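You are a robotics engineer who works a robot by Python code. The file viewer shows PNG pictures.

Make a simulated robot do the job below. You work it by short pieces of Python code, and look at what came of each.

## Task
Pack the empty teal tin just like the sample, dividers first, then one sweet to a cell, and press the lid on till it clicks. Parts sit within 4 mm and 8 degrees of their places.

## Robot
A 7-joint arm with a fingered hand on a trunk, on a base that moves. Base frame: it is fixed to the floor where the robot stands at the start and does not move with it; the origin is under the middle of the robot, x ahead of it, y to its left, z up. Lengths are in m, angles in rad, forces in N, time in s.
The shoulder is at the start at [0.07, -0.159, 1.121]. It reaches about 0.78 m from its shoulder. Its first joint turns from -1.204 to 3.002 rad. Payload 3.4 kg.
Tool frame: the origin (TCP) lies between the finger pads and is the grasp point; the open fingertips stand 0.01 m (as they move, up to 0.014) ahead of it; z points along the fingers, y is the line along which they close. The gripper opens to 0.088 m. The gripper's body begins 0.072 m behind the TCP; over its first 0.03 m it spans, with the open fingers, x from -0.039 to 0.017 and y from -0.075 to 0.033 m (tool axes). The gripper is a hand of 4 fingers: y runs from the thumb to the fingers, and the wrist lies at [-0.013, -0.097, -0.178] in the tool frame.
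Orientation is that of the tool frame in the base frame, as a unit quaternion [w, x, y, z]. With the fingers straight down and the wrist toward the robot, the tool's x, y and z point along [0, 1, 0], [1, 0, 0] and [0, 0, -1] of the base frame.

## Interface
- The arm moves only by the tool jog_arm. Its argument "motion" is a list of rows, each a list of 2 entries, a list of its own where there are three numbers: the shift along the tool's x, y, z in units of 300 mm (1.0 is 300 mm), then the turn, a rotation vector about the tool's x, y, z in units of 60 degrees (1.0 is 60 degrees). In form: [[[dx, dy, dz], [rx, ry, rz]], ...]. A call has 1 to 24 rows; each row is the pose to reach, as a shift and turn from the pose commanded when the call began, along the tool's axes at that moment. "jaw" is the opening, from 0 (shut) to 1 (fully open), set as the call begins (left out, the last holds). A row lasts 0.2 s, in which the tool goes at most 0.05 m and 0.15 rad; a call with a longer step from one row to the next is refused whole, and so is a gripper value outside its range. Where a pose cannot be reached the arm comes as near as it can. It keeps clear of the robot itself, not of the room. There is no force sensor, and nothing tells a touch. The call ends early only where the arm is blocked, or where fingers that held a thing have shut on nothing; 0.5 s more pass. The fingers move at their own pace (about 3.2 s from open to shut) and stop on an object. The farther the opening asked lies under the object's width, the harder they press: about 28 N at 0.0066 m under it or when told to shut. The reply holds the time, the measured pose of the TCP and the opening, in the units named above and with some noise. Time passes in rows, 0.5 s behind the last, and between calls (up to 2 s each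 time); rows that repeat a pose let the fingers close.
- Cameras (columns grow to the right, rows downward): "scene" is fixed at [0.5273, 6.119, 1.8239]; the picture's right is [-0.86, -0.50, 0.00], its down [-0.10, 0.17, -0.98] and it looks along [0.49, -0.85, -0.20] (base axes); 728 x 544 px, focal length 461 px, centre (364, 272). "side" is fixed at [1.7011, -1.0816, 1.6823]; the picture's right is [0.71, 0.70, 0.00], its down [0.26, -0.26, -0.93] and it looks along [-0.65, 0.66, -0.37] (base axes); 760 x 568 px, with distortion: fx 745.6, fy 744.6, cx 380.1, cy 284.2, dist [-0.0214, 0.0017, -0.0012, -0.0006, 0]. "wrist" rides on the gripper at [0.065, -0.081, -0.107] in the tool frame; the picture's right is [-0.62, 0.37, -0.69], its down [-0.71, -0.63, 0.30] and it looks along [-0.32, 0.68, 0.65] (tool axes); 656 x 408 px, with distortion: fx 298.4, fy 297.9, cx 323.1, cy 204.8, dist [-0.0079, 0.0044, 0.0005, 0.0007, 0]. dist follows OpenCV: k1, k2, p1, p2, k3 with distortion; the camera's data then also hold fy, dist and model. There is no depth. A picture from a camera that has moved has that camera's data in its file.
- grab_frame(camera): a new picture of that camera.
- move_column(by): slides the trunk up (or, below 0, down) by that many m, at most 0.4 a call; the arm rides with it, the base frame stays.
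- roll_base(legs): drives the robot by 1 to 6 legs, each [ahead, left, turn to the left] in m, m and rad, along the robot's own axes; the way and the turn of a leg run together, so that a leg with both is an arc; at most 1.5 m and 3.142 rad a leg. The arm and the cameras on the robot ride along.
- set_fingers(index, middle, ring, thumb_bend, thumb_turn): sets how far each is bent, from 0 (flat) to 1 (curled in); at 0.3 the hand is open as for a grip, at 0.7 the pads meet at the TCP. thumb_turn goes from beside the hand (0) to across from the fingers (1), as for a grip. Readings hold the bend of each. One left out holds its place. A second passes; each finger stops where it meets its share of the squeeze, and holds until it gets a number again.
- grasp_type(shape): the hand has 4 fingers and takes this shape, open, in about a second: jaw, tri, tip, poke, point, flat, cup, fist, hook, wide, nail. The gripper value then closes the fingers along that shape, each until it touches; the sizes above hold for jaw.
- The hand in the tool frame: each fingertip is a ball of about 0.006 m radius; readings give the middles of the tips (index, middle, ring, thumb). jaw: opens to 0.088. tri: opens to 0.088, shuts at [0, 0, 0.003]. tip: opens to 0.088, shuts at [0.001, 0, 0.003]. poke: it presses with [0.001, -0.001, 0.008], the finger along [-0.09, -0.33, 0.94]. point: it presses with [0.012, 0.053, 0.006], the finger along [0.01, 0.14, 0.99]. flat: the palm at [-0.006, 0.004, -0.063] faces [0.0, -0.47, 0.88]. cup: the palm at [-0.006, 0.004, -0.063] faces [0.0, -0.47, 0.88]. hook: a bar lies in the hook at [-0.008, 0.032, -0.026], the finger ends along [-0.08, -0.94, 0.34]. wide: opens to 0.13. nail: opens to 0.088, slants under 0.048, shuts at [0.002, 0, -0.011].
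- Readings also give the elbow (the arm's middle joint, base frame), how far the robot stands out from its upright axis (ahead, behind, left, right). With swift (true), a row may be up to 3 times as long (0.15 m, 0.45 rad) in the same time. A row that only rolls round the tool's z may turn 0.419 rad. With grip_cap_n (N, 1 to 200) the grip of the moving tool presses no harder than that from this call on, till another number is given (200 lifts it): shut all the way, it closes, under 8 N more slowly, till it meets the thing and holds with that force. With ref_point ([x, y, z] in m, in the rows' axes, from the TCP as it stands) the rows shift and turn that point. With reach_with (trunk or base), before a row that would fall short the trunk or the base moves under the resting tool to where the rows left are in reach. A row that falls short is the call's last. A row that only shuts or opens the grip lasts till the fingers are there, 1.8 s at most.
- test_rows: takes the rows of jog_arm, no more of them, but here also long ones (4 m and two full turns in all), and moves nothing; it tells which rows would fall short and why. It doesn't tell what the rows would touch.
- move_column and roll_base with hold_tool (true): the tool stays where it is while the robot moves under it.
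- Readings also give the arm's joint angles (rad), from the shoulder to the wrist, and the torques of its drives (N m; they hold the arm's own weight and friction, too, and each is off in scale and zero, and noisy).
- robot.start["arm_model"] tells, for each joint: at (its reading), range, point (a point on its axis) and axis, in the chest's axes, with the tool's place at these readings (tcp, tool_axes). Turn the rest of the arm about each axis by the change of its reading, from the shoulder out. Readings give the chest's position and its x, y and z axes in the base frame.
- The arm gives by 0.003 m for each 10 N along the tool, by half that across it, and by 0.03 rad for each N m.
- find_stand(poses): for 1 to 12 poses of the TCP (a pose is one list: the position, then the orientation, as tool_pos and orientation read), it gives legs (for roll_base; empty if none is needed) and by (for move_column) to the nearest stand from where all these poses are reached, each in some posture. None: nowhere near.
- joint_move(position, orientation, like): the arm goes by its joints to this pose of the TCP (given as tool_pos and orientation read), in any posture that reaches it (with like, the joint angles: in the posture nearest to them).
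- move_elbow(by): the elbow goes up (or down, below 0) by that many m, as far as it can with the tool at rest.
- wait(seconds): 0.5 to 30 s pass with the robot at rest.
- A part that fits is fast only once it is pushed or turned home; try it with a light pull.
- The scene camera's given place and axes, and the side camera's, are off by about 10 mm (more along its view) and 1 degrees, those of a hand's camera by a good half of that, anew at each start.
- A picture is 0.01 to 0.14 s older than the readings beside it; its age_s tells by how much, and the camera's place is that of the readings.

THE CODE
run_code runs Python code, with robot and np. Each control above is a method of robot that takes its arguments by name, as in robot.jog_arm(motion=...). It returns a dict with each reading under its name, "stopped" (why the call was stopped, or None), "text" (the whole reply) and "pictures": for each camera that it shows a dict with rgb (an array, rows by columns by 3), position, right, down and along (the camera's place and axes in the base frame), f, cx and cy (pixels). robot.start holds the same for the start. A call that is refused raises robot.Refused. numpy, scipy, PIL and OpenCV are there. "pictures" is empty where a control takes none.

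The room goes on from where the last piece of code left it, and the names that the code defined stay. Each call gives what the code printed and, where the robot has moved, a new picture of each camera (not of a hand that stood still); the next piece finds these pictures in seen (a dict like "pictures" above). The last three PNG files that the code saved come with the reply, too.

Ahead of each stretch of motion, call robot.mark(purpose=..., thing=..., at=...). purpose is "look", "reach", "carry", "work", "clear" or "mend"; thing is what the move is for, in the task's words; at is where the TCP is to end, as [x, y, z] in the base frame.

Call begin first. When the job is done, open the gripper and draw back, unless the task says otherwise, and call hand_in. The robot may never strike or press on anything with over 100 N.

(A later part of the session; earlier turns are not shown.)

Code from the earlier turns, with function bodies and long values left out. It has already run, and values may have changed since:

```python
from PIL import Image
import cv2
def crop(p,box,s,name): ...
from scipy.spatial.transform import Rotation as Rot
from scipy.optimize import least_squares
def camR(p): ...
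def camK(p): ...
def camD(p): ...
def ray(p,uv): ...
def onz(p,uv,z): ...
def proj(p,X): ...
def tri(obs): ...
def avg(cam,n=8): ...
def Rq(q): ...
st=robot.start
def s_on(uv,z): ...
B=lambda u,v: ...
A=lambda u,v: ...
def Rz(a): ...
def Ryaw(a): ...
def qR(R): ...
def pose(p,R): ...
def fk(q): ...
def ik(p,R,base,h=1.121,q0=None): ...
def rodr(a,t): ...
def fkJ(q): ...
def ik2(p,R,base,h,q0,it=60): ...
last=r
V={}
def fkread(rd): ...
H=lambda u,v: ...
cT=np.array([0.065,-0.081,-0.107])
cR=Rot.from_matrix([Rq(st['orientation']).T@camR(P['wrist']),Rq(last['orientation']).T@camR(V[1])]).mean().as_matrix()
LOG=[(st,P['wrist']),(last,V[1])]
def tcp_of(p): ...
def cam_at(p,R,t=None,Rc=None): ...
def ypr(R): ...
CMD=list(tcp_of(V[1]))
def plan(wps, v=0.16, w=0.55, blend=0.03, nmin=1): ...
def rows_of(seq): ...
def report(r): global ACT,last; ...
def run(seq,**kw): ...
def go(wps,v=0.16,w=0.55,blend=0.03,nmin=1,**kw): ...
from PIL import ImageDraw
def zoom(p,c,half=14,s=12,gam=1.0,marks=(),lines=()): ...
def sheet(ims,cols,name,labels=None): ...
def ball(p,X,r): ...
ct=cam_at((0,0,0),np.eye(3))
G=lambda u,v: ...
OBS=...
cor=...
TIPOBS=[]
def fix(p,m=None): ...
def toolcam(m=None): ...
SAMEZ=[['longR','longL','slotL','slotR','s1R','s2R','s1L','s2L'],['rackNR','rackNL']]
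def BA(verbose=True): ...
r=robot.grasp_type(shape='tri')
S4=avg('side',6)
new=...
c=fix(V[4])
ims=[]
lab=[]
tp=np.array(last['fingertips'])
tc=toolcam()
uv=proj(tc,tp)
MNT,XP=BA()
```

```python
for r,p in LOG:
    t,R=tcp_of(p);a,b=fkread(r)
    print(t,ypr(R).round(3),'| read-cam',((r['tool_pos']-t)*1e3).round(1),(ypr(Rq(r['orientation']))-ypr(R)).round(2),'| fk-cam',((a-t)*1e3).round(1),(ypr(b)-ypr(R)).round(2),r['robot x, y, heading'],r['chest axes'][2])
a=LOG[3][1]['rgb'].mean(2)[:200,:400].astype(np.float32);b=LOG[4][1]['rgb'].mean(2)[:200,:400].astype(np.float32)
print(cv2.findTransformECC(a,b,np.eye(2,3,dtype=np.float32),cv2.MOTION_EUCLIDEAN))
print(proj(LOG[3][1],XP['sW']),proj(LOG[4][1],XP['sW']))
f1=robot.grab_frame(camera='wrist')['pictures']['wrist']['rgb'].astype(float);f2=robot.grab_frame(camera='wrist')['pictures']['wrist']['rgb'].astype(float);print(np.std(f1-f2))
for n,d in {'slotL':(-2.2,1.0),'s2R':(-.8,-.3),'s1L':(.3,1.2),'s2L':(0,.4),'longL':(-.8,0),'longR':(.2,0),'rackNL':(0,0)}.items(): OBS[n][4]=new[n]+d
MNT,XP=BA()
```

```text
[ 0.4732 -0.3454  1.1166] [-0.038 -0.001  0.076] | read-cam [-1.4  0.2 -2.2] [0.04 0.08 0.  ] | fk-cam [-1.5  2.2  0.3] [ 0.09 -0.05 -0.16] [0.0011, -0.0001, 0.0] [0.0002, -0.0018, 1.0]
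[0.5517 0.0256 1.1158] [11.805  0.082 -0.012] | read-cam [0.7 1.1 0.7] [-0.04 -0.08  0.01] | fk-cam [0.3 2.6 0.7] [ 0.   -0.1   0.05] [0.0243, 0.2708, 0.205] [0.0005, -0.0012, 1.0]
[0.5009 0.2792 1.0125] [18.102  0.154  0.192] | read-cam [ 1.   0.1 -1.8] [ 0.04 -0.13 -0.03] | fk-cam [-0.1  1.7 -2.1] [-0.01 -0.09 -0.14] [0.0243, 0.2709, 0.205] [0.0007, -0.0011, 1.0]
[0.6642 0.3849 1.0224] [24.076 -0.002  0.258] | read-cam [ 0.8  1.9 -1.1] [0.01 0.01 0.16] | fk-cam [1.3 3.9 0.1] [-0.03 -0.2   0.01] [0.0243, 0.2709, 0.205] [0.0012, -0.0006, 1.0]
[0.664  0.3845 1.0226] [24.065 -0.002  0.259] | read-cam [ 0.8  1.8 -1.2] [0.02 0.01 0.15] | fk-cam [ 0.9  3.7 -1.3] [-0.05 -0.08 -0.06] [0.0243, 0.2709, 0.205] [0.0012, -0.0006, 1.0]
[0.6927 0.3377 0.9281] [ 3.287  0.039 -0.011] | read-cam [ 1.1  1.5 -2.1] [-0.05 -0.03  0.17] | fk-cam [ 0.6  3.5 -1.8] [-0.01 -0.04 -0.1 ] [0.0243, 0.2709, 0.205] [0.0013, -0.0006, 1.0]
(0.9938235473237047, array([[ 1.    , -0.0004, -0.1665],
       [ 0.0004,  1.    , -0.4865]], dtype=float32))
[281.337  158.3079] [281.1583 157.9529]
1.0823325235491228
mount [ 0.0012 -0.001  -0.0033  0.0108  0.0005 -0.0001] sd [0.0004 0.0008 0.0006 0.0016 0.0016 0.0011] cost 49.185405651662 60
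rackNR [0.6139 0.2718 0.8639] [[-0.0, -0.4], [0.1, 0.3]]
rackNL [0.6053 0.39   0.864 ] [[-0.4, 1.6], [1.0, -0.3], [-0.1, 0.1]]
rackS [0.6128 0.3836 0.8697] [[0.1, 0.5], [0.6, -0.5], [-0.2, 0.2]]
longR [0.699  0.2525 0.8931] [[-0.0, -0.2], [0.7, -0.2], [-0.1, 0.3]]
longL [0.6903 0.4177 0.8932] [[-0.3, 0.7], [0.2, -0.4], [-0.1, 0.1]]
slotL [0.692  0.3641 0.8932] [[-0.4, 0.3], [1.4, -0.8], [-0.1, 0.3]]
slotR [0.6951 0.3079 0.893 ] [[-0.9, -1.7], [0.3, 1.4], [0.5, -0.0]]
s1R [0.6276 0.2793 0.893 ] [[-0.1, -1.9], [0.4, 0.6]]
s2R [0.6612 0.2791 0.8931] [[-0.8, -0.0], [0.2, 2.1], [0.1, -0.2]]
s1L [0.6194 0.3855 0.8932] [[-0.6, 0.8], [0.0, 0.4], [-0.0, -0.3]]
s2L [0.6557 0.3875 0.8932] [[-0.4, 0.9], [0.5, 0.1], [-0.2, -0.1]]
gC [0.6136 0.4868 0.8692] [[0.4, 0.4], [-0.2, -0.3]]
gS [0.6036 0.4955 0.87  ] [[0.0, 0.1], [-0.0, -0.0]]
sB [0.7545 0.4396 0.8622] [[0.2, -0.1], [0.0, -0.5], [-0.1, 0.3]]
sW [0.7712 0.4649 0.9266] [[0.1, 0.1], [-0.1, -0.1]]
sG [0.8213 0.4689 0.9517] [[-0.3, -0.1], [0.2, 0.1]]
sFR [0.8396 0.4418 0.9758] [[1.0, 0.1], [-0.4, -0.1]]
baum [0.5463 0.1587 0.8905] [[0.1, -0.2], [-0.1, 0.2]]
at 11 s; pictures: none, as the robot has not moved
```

```python
DV={}
def toolpose(k,d=None):
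    t,R=tcp_of(V[k]);d=DV.get(k,np.zeros(6)) if d is None else d
    return t+d[:3],Rot.from_rotvec(d[3:]).as_matrix()@R
def cam(k,m=None,d=None):
    m=MNT if m is None else m;t,R=toolpose(k,d)
    c=cam_at(t,R,cT+m[:3],Rot.from_rotvec(m[3:]).as_matrix()@cR);c['rgb']=V[k]['rgb'];c['rgbf']=V[k]['rgbf'];return c
TIPOBS+= [(tp[0],uv[0]+(1.0,-1.1)),(tp[1],uv[1]+(0.3,-1.7))]
def BA(verbose=True,sp=0.0007,sr=0.0015):
    names=list(OBS);ks=list(V);X0=np.array([tri([(V[k],uv) for k,uv in OBS[n].items()])[0] for n in names]);nk=6+6*len(ks)
    def f(x):
        m=x[:6];D=x[6:nk].reshape(-1,6);X=dict(zip(names,x[nk:].reshape(-1,3)));out=[m[:3]/0.004,m[3:]/0.008,D[:,:3].ravel()/sp,D[:,3:].ravel()/sr]
        for k,d in zip(ks,D):
            ns=[n for n in names if k in OBS[n]]
            if ns: out.append(((proj(cam(k,m,d),np.array([X[n] for n in ns]))-np.array([OBS[n][k] for n in ns]))/0.4).ravel())
        out.append(((proj(toolcam(m),np.array([a for a,b in TIPOBS]))-np.array([b for a,b in TIPOBS]))/0.8).ravel())
        for g in SAMEZ:
            z=np.array([X[n][2] for n in g]);out.append((z-z.mean())/0.0002)
        return np.concatenate(out)
    s=least_squares(f,np.r_[MNT,np.zeros(nk-6),X0.ravel()],loss='soft_l1',f_scale=2,x_scale=0.001)
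    C=np.linalg.inv(s.jac.T@s.jac);X=dict(zip(names,s.x[nk:].reshape(-1,3)));DV.update(zip(ks,s.x[6:nk].reshape(-1,6)))
    print('mount',s.x[:6],'sd',np.sqrt(np.diag(C))[:6],'cost',s.cost,len(s.fun)-len(s.x))
    for k in ks: print(k,(DV[k]*1e3).round(1))
    if verbose:
        for n in names: print(n,X[n],[np.round(proj(cam(k,s.x[:6]),X[n])-uv,1).tolist() for k,uv in OBS[n].items()])
    return s.x[:6],X
MNT,XP=BA()
t,R=toolpose(4)
for n in('longL','slotL','slotR','longR'):print(n,R.T@(XP[n]-t))
```

```text
mount [ 0.0003 -0.002  -0.0035  0.007   0.005  -0.0048] sd [0.0008 0.0012 0.0012 0.0033 0.003  0.0028] cost 22.912481626768987 64
1 [-0.3  0.5  0.3  0.7 -0.   0.9]
2 [-0.  -1.  -0.5 -0.7 -0.2 -0.7]
3 [ 0.2 -0.1  0.3  0.2 -0.3  1. ]
4 [ 0.1  0.5 -0.1  0.1  0.7 -1.1]
rackNR [0.6121 0.273  0.8663] [[-0.0, 0.4], [-0.1, -0.3]]
rackNL [0.6052 0.3907 0.8662] [[0.3, 0.3], [0.7, -0.2], [-0.3, 0.2]]
rackS [0.6128 0.3841 0.8701] [[0.0, 0.1], [0.0, -0.1], [0.0, 0.1]]
longR [0.6982 0.2551 0.8947] [[0.1, -0.0], [-0.1, -0.1], [0.0, 0.1]]
longL [0.6895 0.4182 0.8948] [[-0.2, 0.1], [-0.2, 0.0], [0.1, -0.1]]
slotL [0.691  0.365  0.8947] [[-0.4, -0.5], [0.7, -0.3], [-0.1, 0.4]]
slotR [0.6945 0.3096 0.8947] [[0.0, -0.5], [0.3, 0.1], [-0.0, 0.2]]
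s1R [0.6257 0.2801 0.8947] [[0.0, -0.3], [0.0, 0.2]]
s2R [0.6606 0.2814 0.8948] [[-0.2, 0.3], [-0.0, 0.2], [-0.1, -0.2]]
s1L [0.6191 0.386  0.8948] [[-0.2, -0.2], [-0.4, 0.6], [0.2, -0.3]]
s2L [0.6551 0.3881 0.8948] [[-0.2, 0.0], [0.0, 0.4], [0.0, -0.2]]
gC [0.6135 0.4876 0.8692] [[0.3, 0.3], [-0.2, -0.2]]
gS [0.6035 0.4961 0.8701] [[-0.0, -0.0], [0.0, 0.0]]
sB [0.755  0.4408 0.8622] [[0.0, -0.2], [-0.1, -0.2], [0.1, 0.2]]
sW [0.772  0.4661 0.9268] [[0.0, 0.0], [-0.0, -0.0]]
sG [0.8224 0.4703 0.9521] [[-0.4, -0.2], [0.3, 0.2]]
sFR [0.8416 0.4433 0.9757] [[0.7, 0.2], [-0.4, -0.2]]
baum [0.5453 0.1602 0.8924] [[0.0, -0.0], [-0.0, 0.0]]
longL [0.0801 0.0012 0.0332]
slotL [ 0.0268 -0.0002  0.0332]
slotR [-0.0286  0.0001  0.0333]
longR [-0.0833  0.0008  0.0332]
at 11 s; pictures: none, as the robot has not moved
```

```python
def rel(dx,dy,dz): return CMD[0]+CMD[1]@np.array([dx,dy,dz])
seq=plan([(rel(-0.0012,0.0012,0.038),CMD[1])],v=0.06)
run(seq)
V[5]=avg('wrist',4)
r=run([tuple(CMD)],jaw=0.0,grip_cap_n=14)
V[6]=avg('wrist',4);S6=avg('side',4)
sheet([zoom(V[5],(300,250),(150,130),2.2),zoom(V[6],(300,250),(150,130),2.2)],2,'a.png');crop(S6,(420,260,530,350),9,'b.png');print(r['text'])
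```

```text
stopped None | act [0.6935 0.3396 0.89  ] [ 3.16  0.06 -0.01] | act-cmd mm [-1.3  2.8  3. ] | w 0.0198 bend [0.61, 0.61, 0.95, 0.61, 1.0]
  q [1.782, 0.284, 0.953, 1.101, 1.391, 0.822, -1.97] tau [15.18, 0.06, 4.07, -2.95, -0.3, -0.18, 0.06] chest [0.0221, 0.2677, 1.1214] 
  tips [[0.0076, 0.0147, 0.0028], [-0.0073, 0.0154, 0.0034], [-0.0202, -0.0053, -0.0467], [0.0007, -0.0172, 0.0036]]
stopped None | act [0.6933 0.3393 0.8901] [ 3.16  0.05 -0.  ] | act-cmd mm [-1.5  2.4  3.1] | w 0.0 bend [0.7, 0.7, 0.97, 0.71, 1.0]
  q [1.784, 0.286, 0.953, 1.105, 1.391, 0.822, -1.969] tau [14.81, -0.57, 4.22, -3.29, -0.24, -0.13, 0.03] chest [0.0221, 0.2677, 1.1214] 
  tips [[0.0069, 0.0045, 0.003], [-0.0068, 0.005, 0.0035], [-0.0208, -0.006, -0.0488], [-0.0003, -0.0043, 0.0019]]
t: 14.6
tool_pos: [0.6947, 0.3398, 0.888]
orientation: [-0.001, 0.687, 0.727, 0.001]
gripper_width: 0.0
shape: tri
bend: [0.7, 0.7, 0.97, 0.71, 1.0]
fingertips: [[0.0069, 0.0045, 0.003], [-0.0068, 0.005, 0.0035], [-0.0208, -0.006, -0.0488], [-0.0003, -0.0043, 0.0019]]
joint angles: [1.784, 0.286, 0.953, 1.105, 1.391, 0.822, -1.969]
joint torques: [14.81, -0.57, 4.22, -3.29, -0.24, -0.13, 0.03]
elbow: [0.4003, 0.1261, 1.1637]
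joints allow a turn about the tool's z of: [0.873, -0.524]
trunk travel left (down, up): [-0.743, 0.097]
robot x, y, heading: [0.0243, 0.2709, 0.205]
stands out: [0.713, 0.247, 0.252, 0.294]
chest position: [0.0221, 0.2677, 1.1214]
chest axes: [[0.9789, 0.2045, -0.0011], [-0.2045, 0.9789, 0.0008], [0.0012, -0.0006, 1.0]]
at 15 s; pictures: scene, wrist, side, a.png, b.png
```

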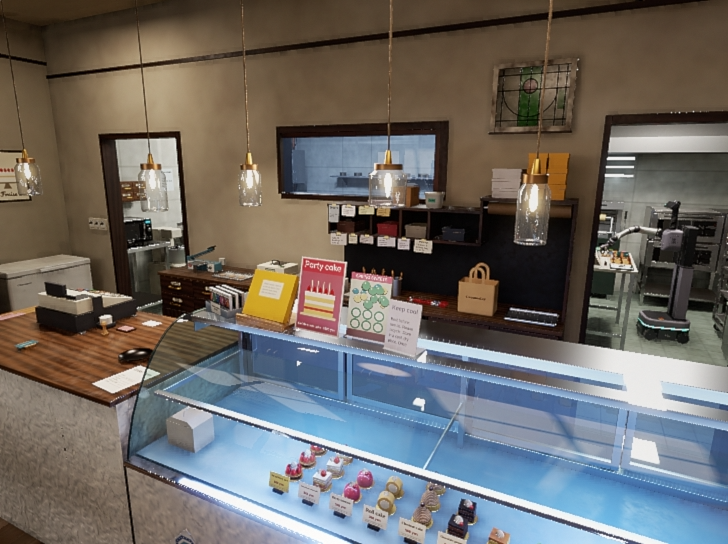

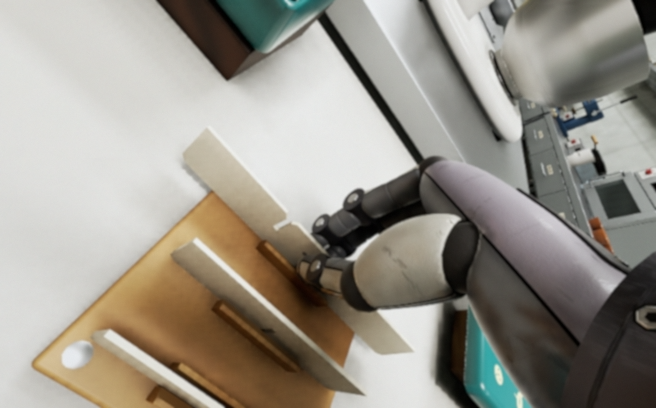

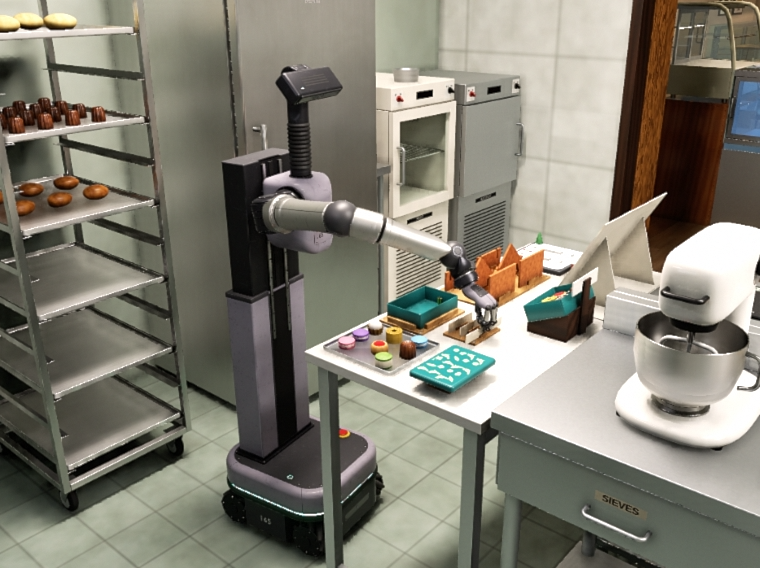

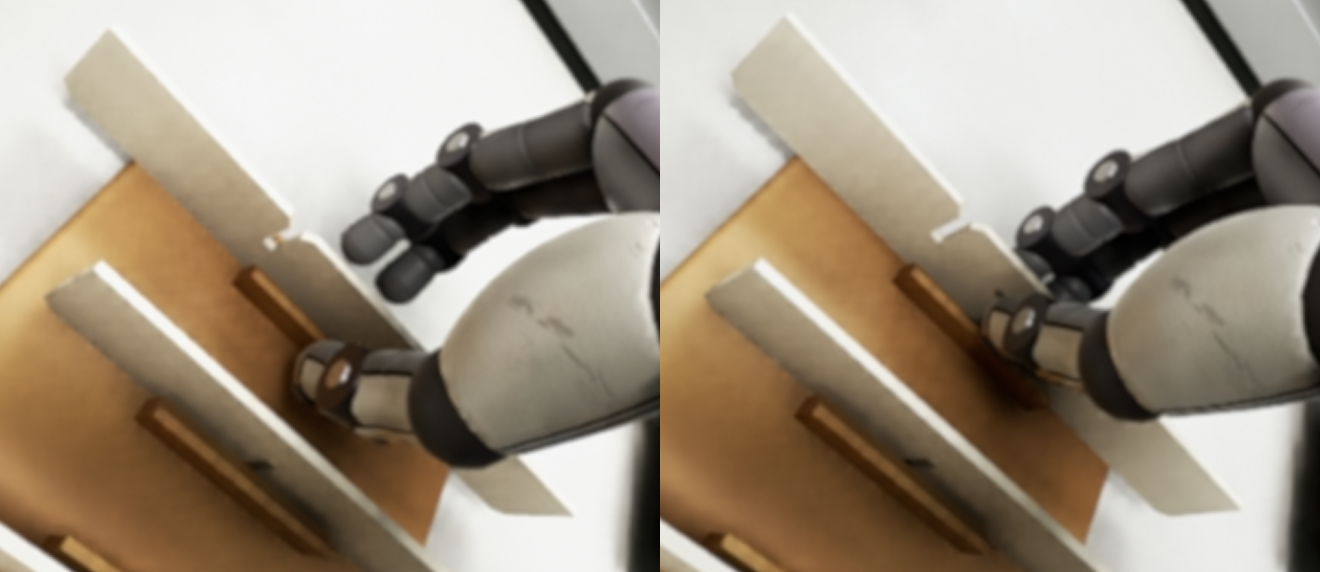

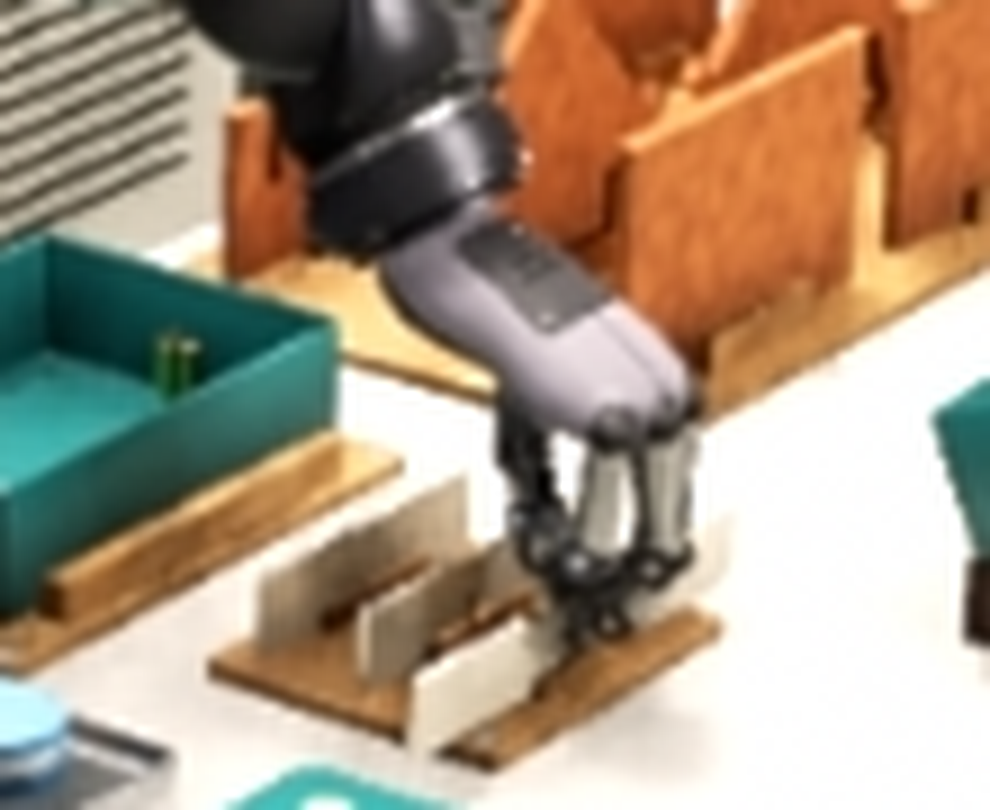

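```python
def ortho(c,ctr,yaw,z,half=(0.075,0.1),res=0.0002,gam=1.0,grid=0.01,marks=()):
    # picture up = local +x, picture left = local +y
    xs=np.arange(half[0],-half[0],-res);ys=np.arange(half[1],-half[1],-res)
    X,Y=np.meshgrid(xs,ys,indexing='ij');Pw=np.stack([X,Y,0*X],-1).reshape(-1,3)@Rz(yaw).T+(ctr[0],ctr[1],z)
    uv=fproj(c,Pw).reshape(X.shape+(2,)).astype(np.float32)
    im=cv2.remap(c['rgbf'].astype(np.float32),uv[...,0],uv[...,1],cv2.INTER_CUBIC)
    im=Image.fromarray((np.clip(im/255,0,1)**gam*255).astype(np.uint8));d=ImageDraw.Draw(im)
    if grid:
        for gx in np.arange(-20,21)*grid:
            for gy in np.arange(-20,21)*grid:
                u,v=(half[1]-gy)/res,(half[0]-gx)/res;k=3 if(abs(gx)<1e-9 or abs(gy)<1e-9) else 1
                d.line([u-k,v,u+k,v],fill=(255,0,0));d.line([u,v-k,u,v+k],fill=(255,0,0))
    return im
def fproj(c,X):
    Xc=(np.asarray(X,float)-c['position'])@camR(c);x=Xc[...,0]/Xc[...,2];y=Xc[...,1]/Xc[...,2];k1,k2,p1,p2,_=camD(c);r2=x*x+y*y;g=1+k1*r2+k2*r2*r2
    return np.stack([(x*g+2*p1*x*y+p2*(r2+2*x*x))*c['f']+c['cx'],(y*g+p1*(r2+2*y*y)+2*p2*x*y)*c.get('fy',c['f'])+c['cy']],-1)
print(tri([(cam(1),H(44,183)+(0,.3)),(cam(2),G(887,838))]))
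cs=onz(cam(2),[G(567,324),G(889,838),G(565,1180),G(24,443)],0.912);print(cs,cs.mean(0))
ctr=cs.mean(0);e=cs[0]-cs[1]+cs[3]-cs[2];yw=np.degrees(np.arctan2(-e[0],e[1]));print(yw)
ortho(cam(2),ctr,yw,0.912,gam=0.7).save('a.png');ortho(cam(2),ctr,yw,0.885,gam=0.7).save('b.png')
sheet([zoom(V[2],G(340,450),22,14,0.7),zoom(V[2],G(690,965),22,14,0.7)],2,'c.png')
```

```text
(array([0.5589, 0.2461, 0.9136]), [array([-0.4361,  0.4504]), array([ 0.3502, -0.4854])])
[[0.5516 0.4143 0.912 ]
 [0.5602 0.245  0.912 ]
 [0.4481 0.2374 0.912 ]
 [0.4386 0.4076 0.912 ]] [0.4996 0.3261 0.912 ]
3.052589129982052
at 15 s; pictures: a.png, b.png, c.png
```

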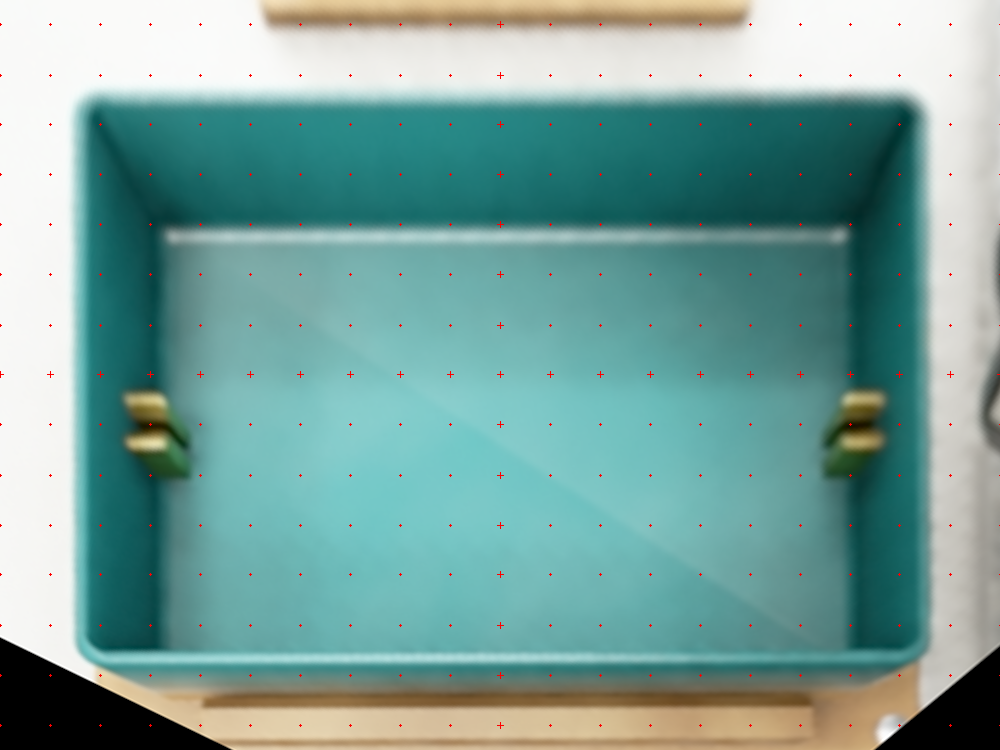

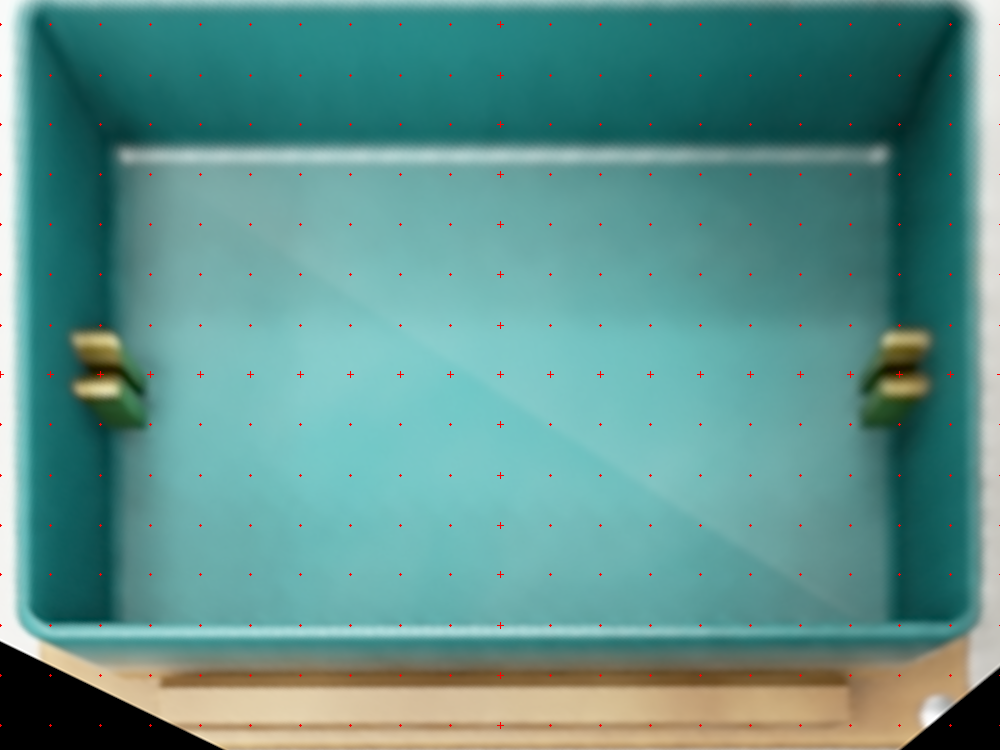

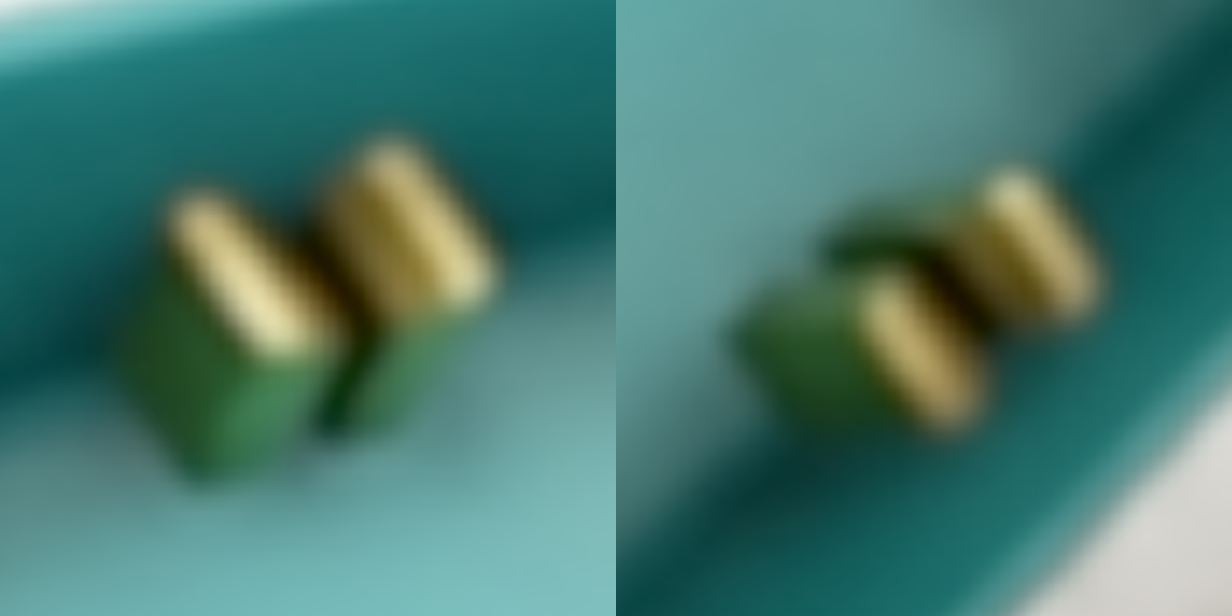

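```python
OFF=np.array([-0.0005,0.0004,0.0027])
TIN=np.array([0.4985,0.3258]);TY=3.05
def tinp(a,b,z): return np.r_[TIN,z]+Rz(TY)@np.array([a,b,0])
robot.mark(purpose='carry',thing='long divider',at=tinp(0,0,0.893).tolist())
p0=CMD[0].copy()
go([(p0+(0,0,0.066),CMD[1]),(tinp(0.03,0.001,0.956)-OFF,Ryaw(TY)),(tinp(0,0.001,0.944)-OFF,Ryaw(TY))],v=0.12,blend=0.02)
V[7]=avg('wrist',6);S7=avg('side',6)
crop(V[7],(60,0,500,408),3,'a.png');crop(S7,(370,250,480,340),9,'b.png')
```

```text
stopped None | act [0.4984 0.3262 0.9436] [ 3.15 -0.01  0.06] | act-cmd mm [-0.6 -0.2  2.3] | w 0.0 bend [0.7, 0.7, 1.0, 0.71, 1.0]
  q [2.159, 0.552, 0.944, 2.096, 1.168, 1.133, -1.353] tau [10.61, -1.02, 4.78, -2.84, -0.25, 0.08, -0.02] chest [0.0203, 0.2668, 1.1197] 
  tips [[0.0056, 0.0044, 0.0023], [-0.0082, 0.005, 0.0025], [-0.0213, -0.0041, -0.0546], [-0.0006, -0.0039, 0.0024]]
at 18 s; pictures: scene, wrist, side, a.png, b.png
```

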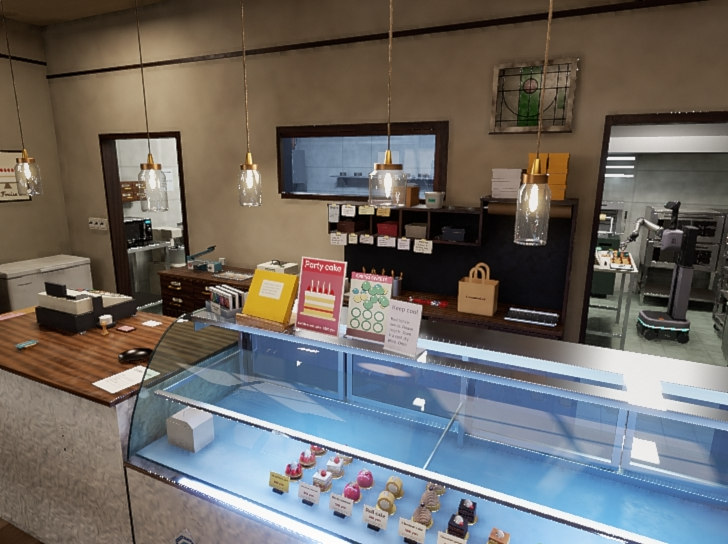

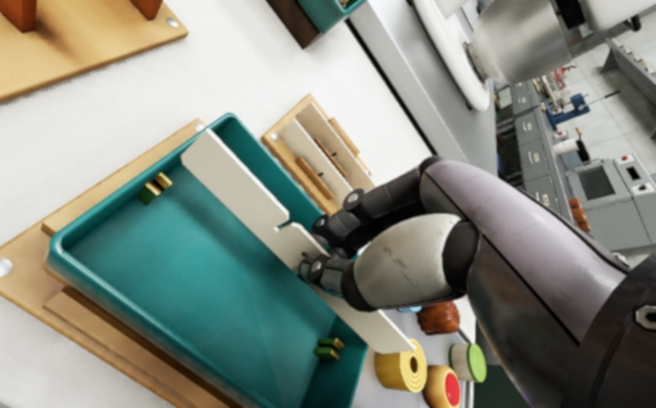

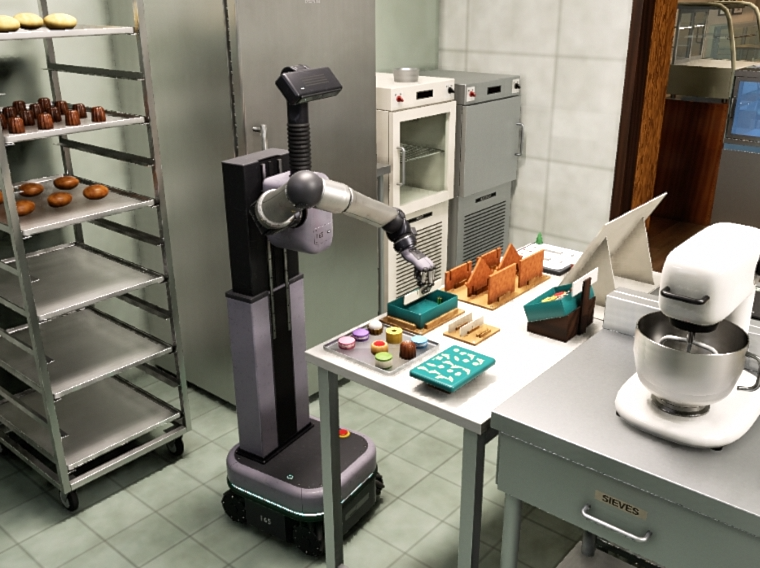

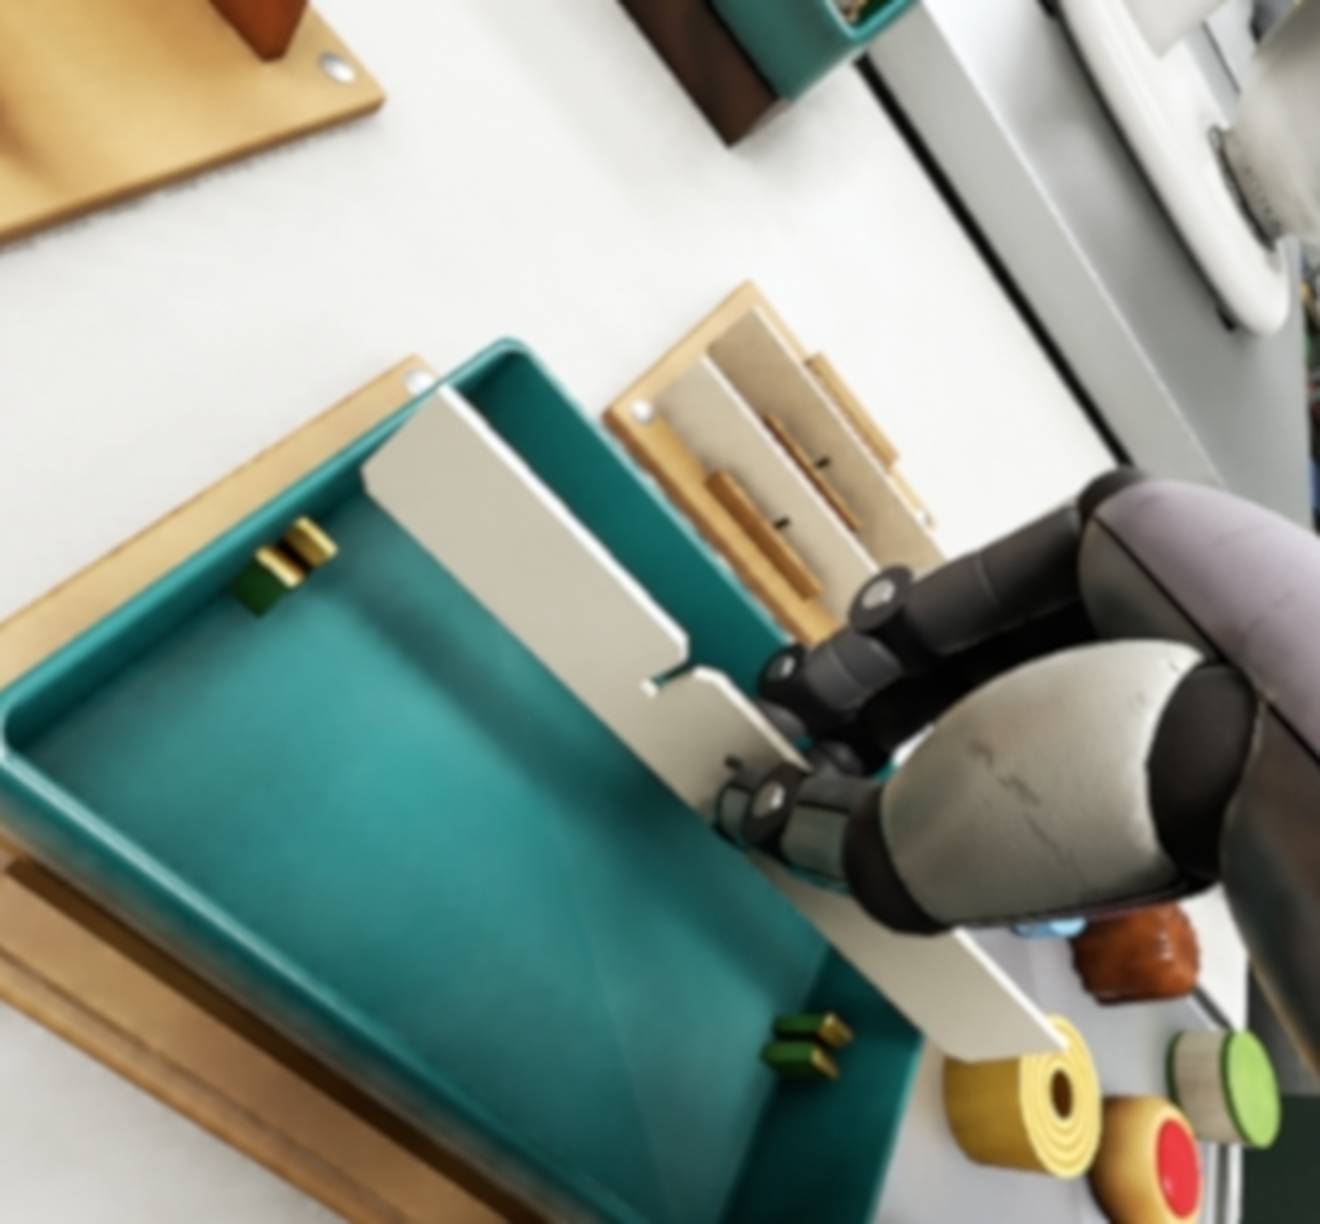

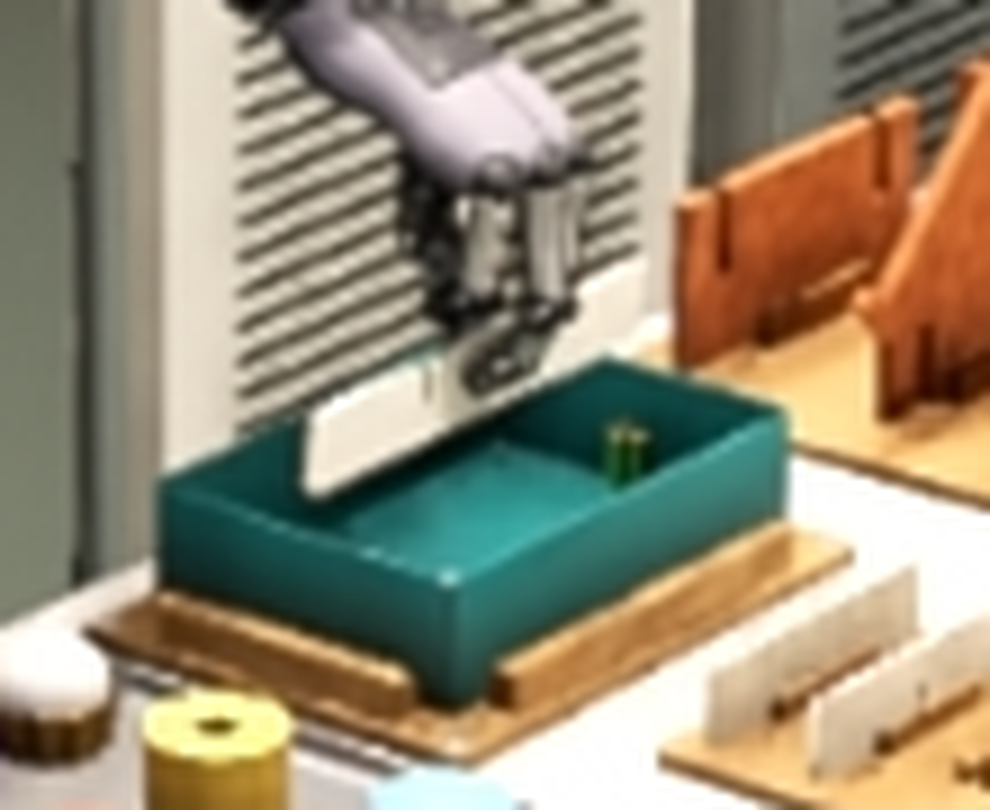

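```python
G7=lambda u,v:G(u,v)+(60,0)
def patches(items,name,cols=6,half=10,s=11,gam=1.2):
    sheet([zoom(V[k],uv,half,s,gam,[uv]) for n,k,uv in items],cols,name,[f'{n}@{k}' for n,k,uv in items])
items=[]
for n in ['rackNL','rackS','s1L','s2L','gC','gS','sB','baum']: items.append((n,7,proj(cam(7),XP[n])))
for n in ['rackNL','rackS','s1L','s2L','s2R','sB','longL','longR','slotL']: items.append((n,5,proj(cam(5),XP[n])))
items+=[('gLn',2,G(326,442)),('gLf',2,G(369,431)),('gRn',2,G(688,973)),('gRf',2,G(717,950)),('gLn',7,G7(276,568)),('gLf',7,G7(319,534)),('gRn',7,G7(823,1066)),('gRf',7,G7(841,1025))]
items+=[('tinFL',2,G(565,326)),('tinFL',7,G7(511,336)),('tinFR',2,G(887,838)),('tinFR',7,G7(922,1040)),('tinNL',2,G(28,445)),('tinNL',7,np.array([50,240.]))]
patches(items,'a.png',cols=7,half=10,s=10)
sheet([zoom(V[k],c,(24,24),12,1.3) for k in (5,7) for c in ((195,150),(282,226),(395,345))],3,'b.png')
```

```text
at 18 s; pictures: a.png, b.png
```

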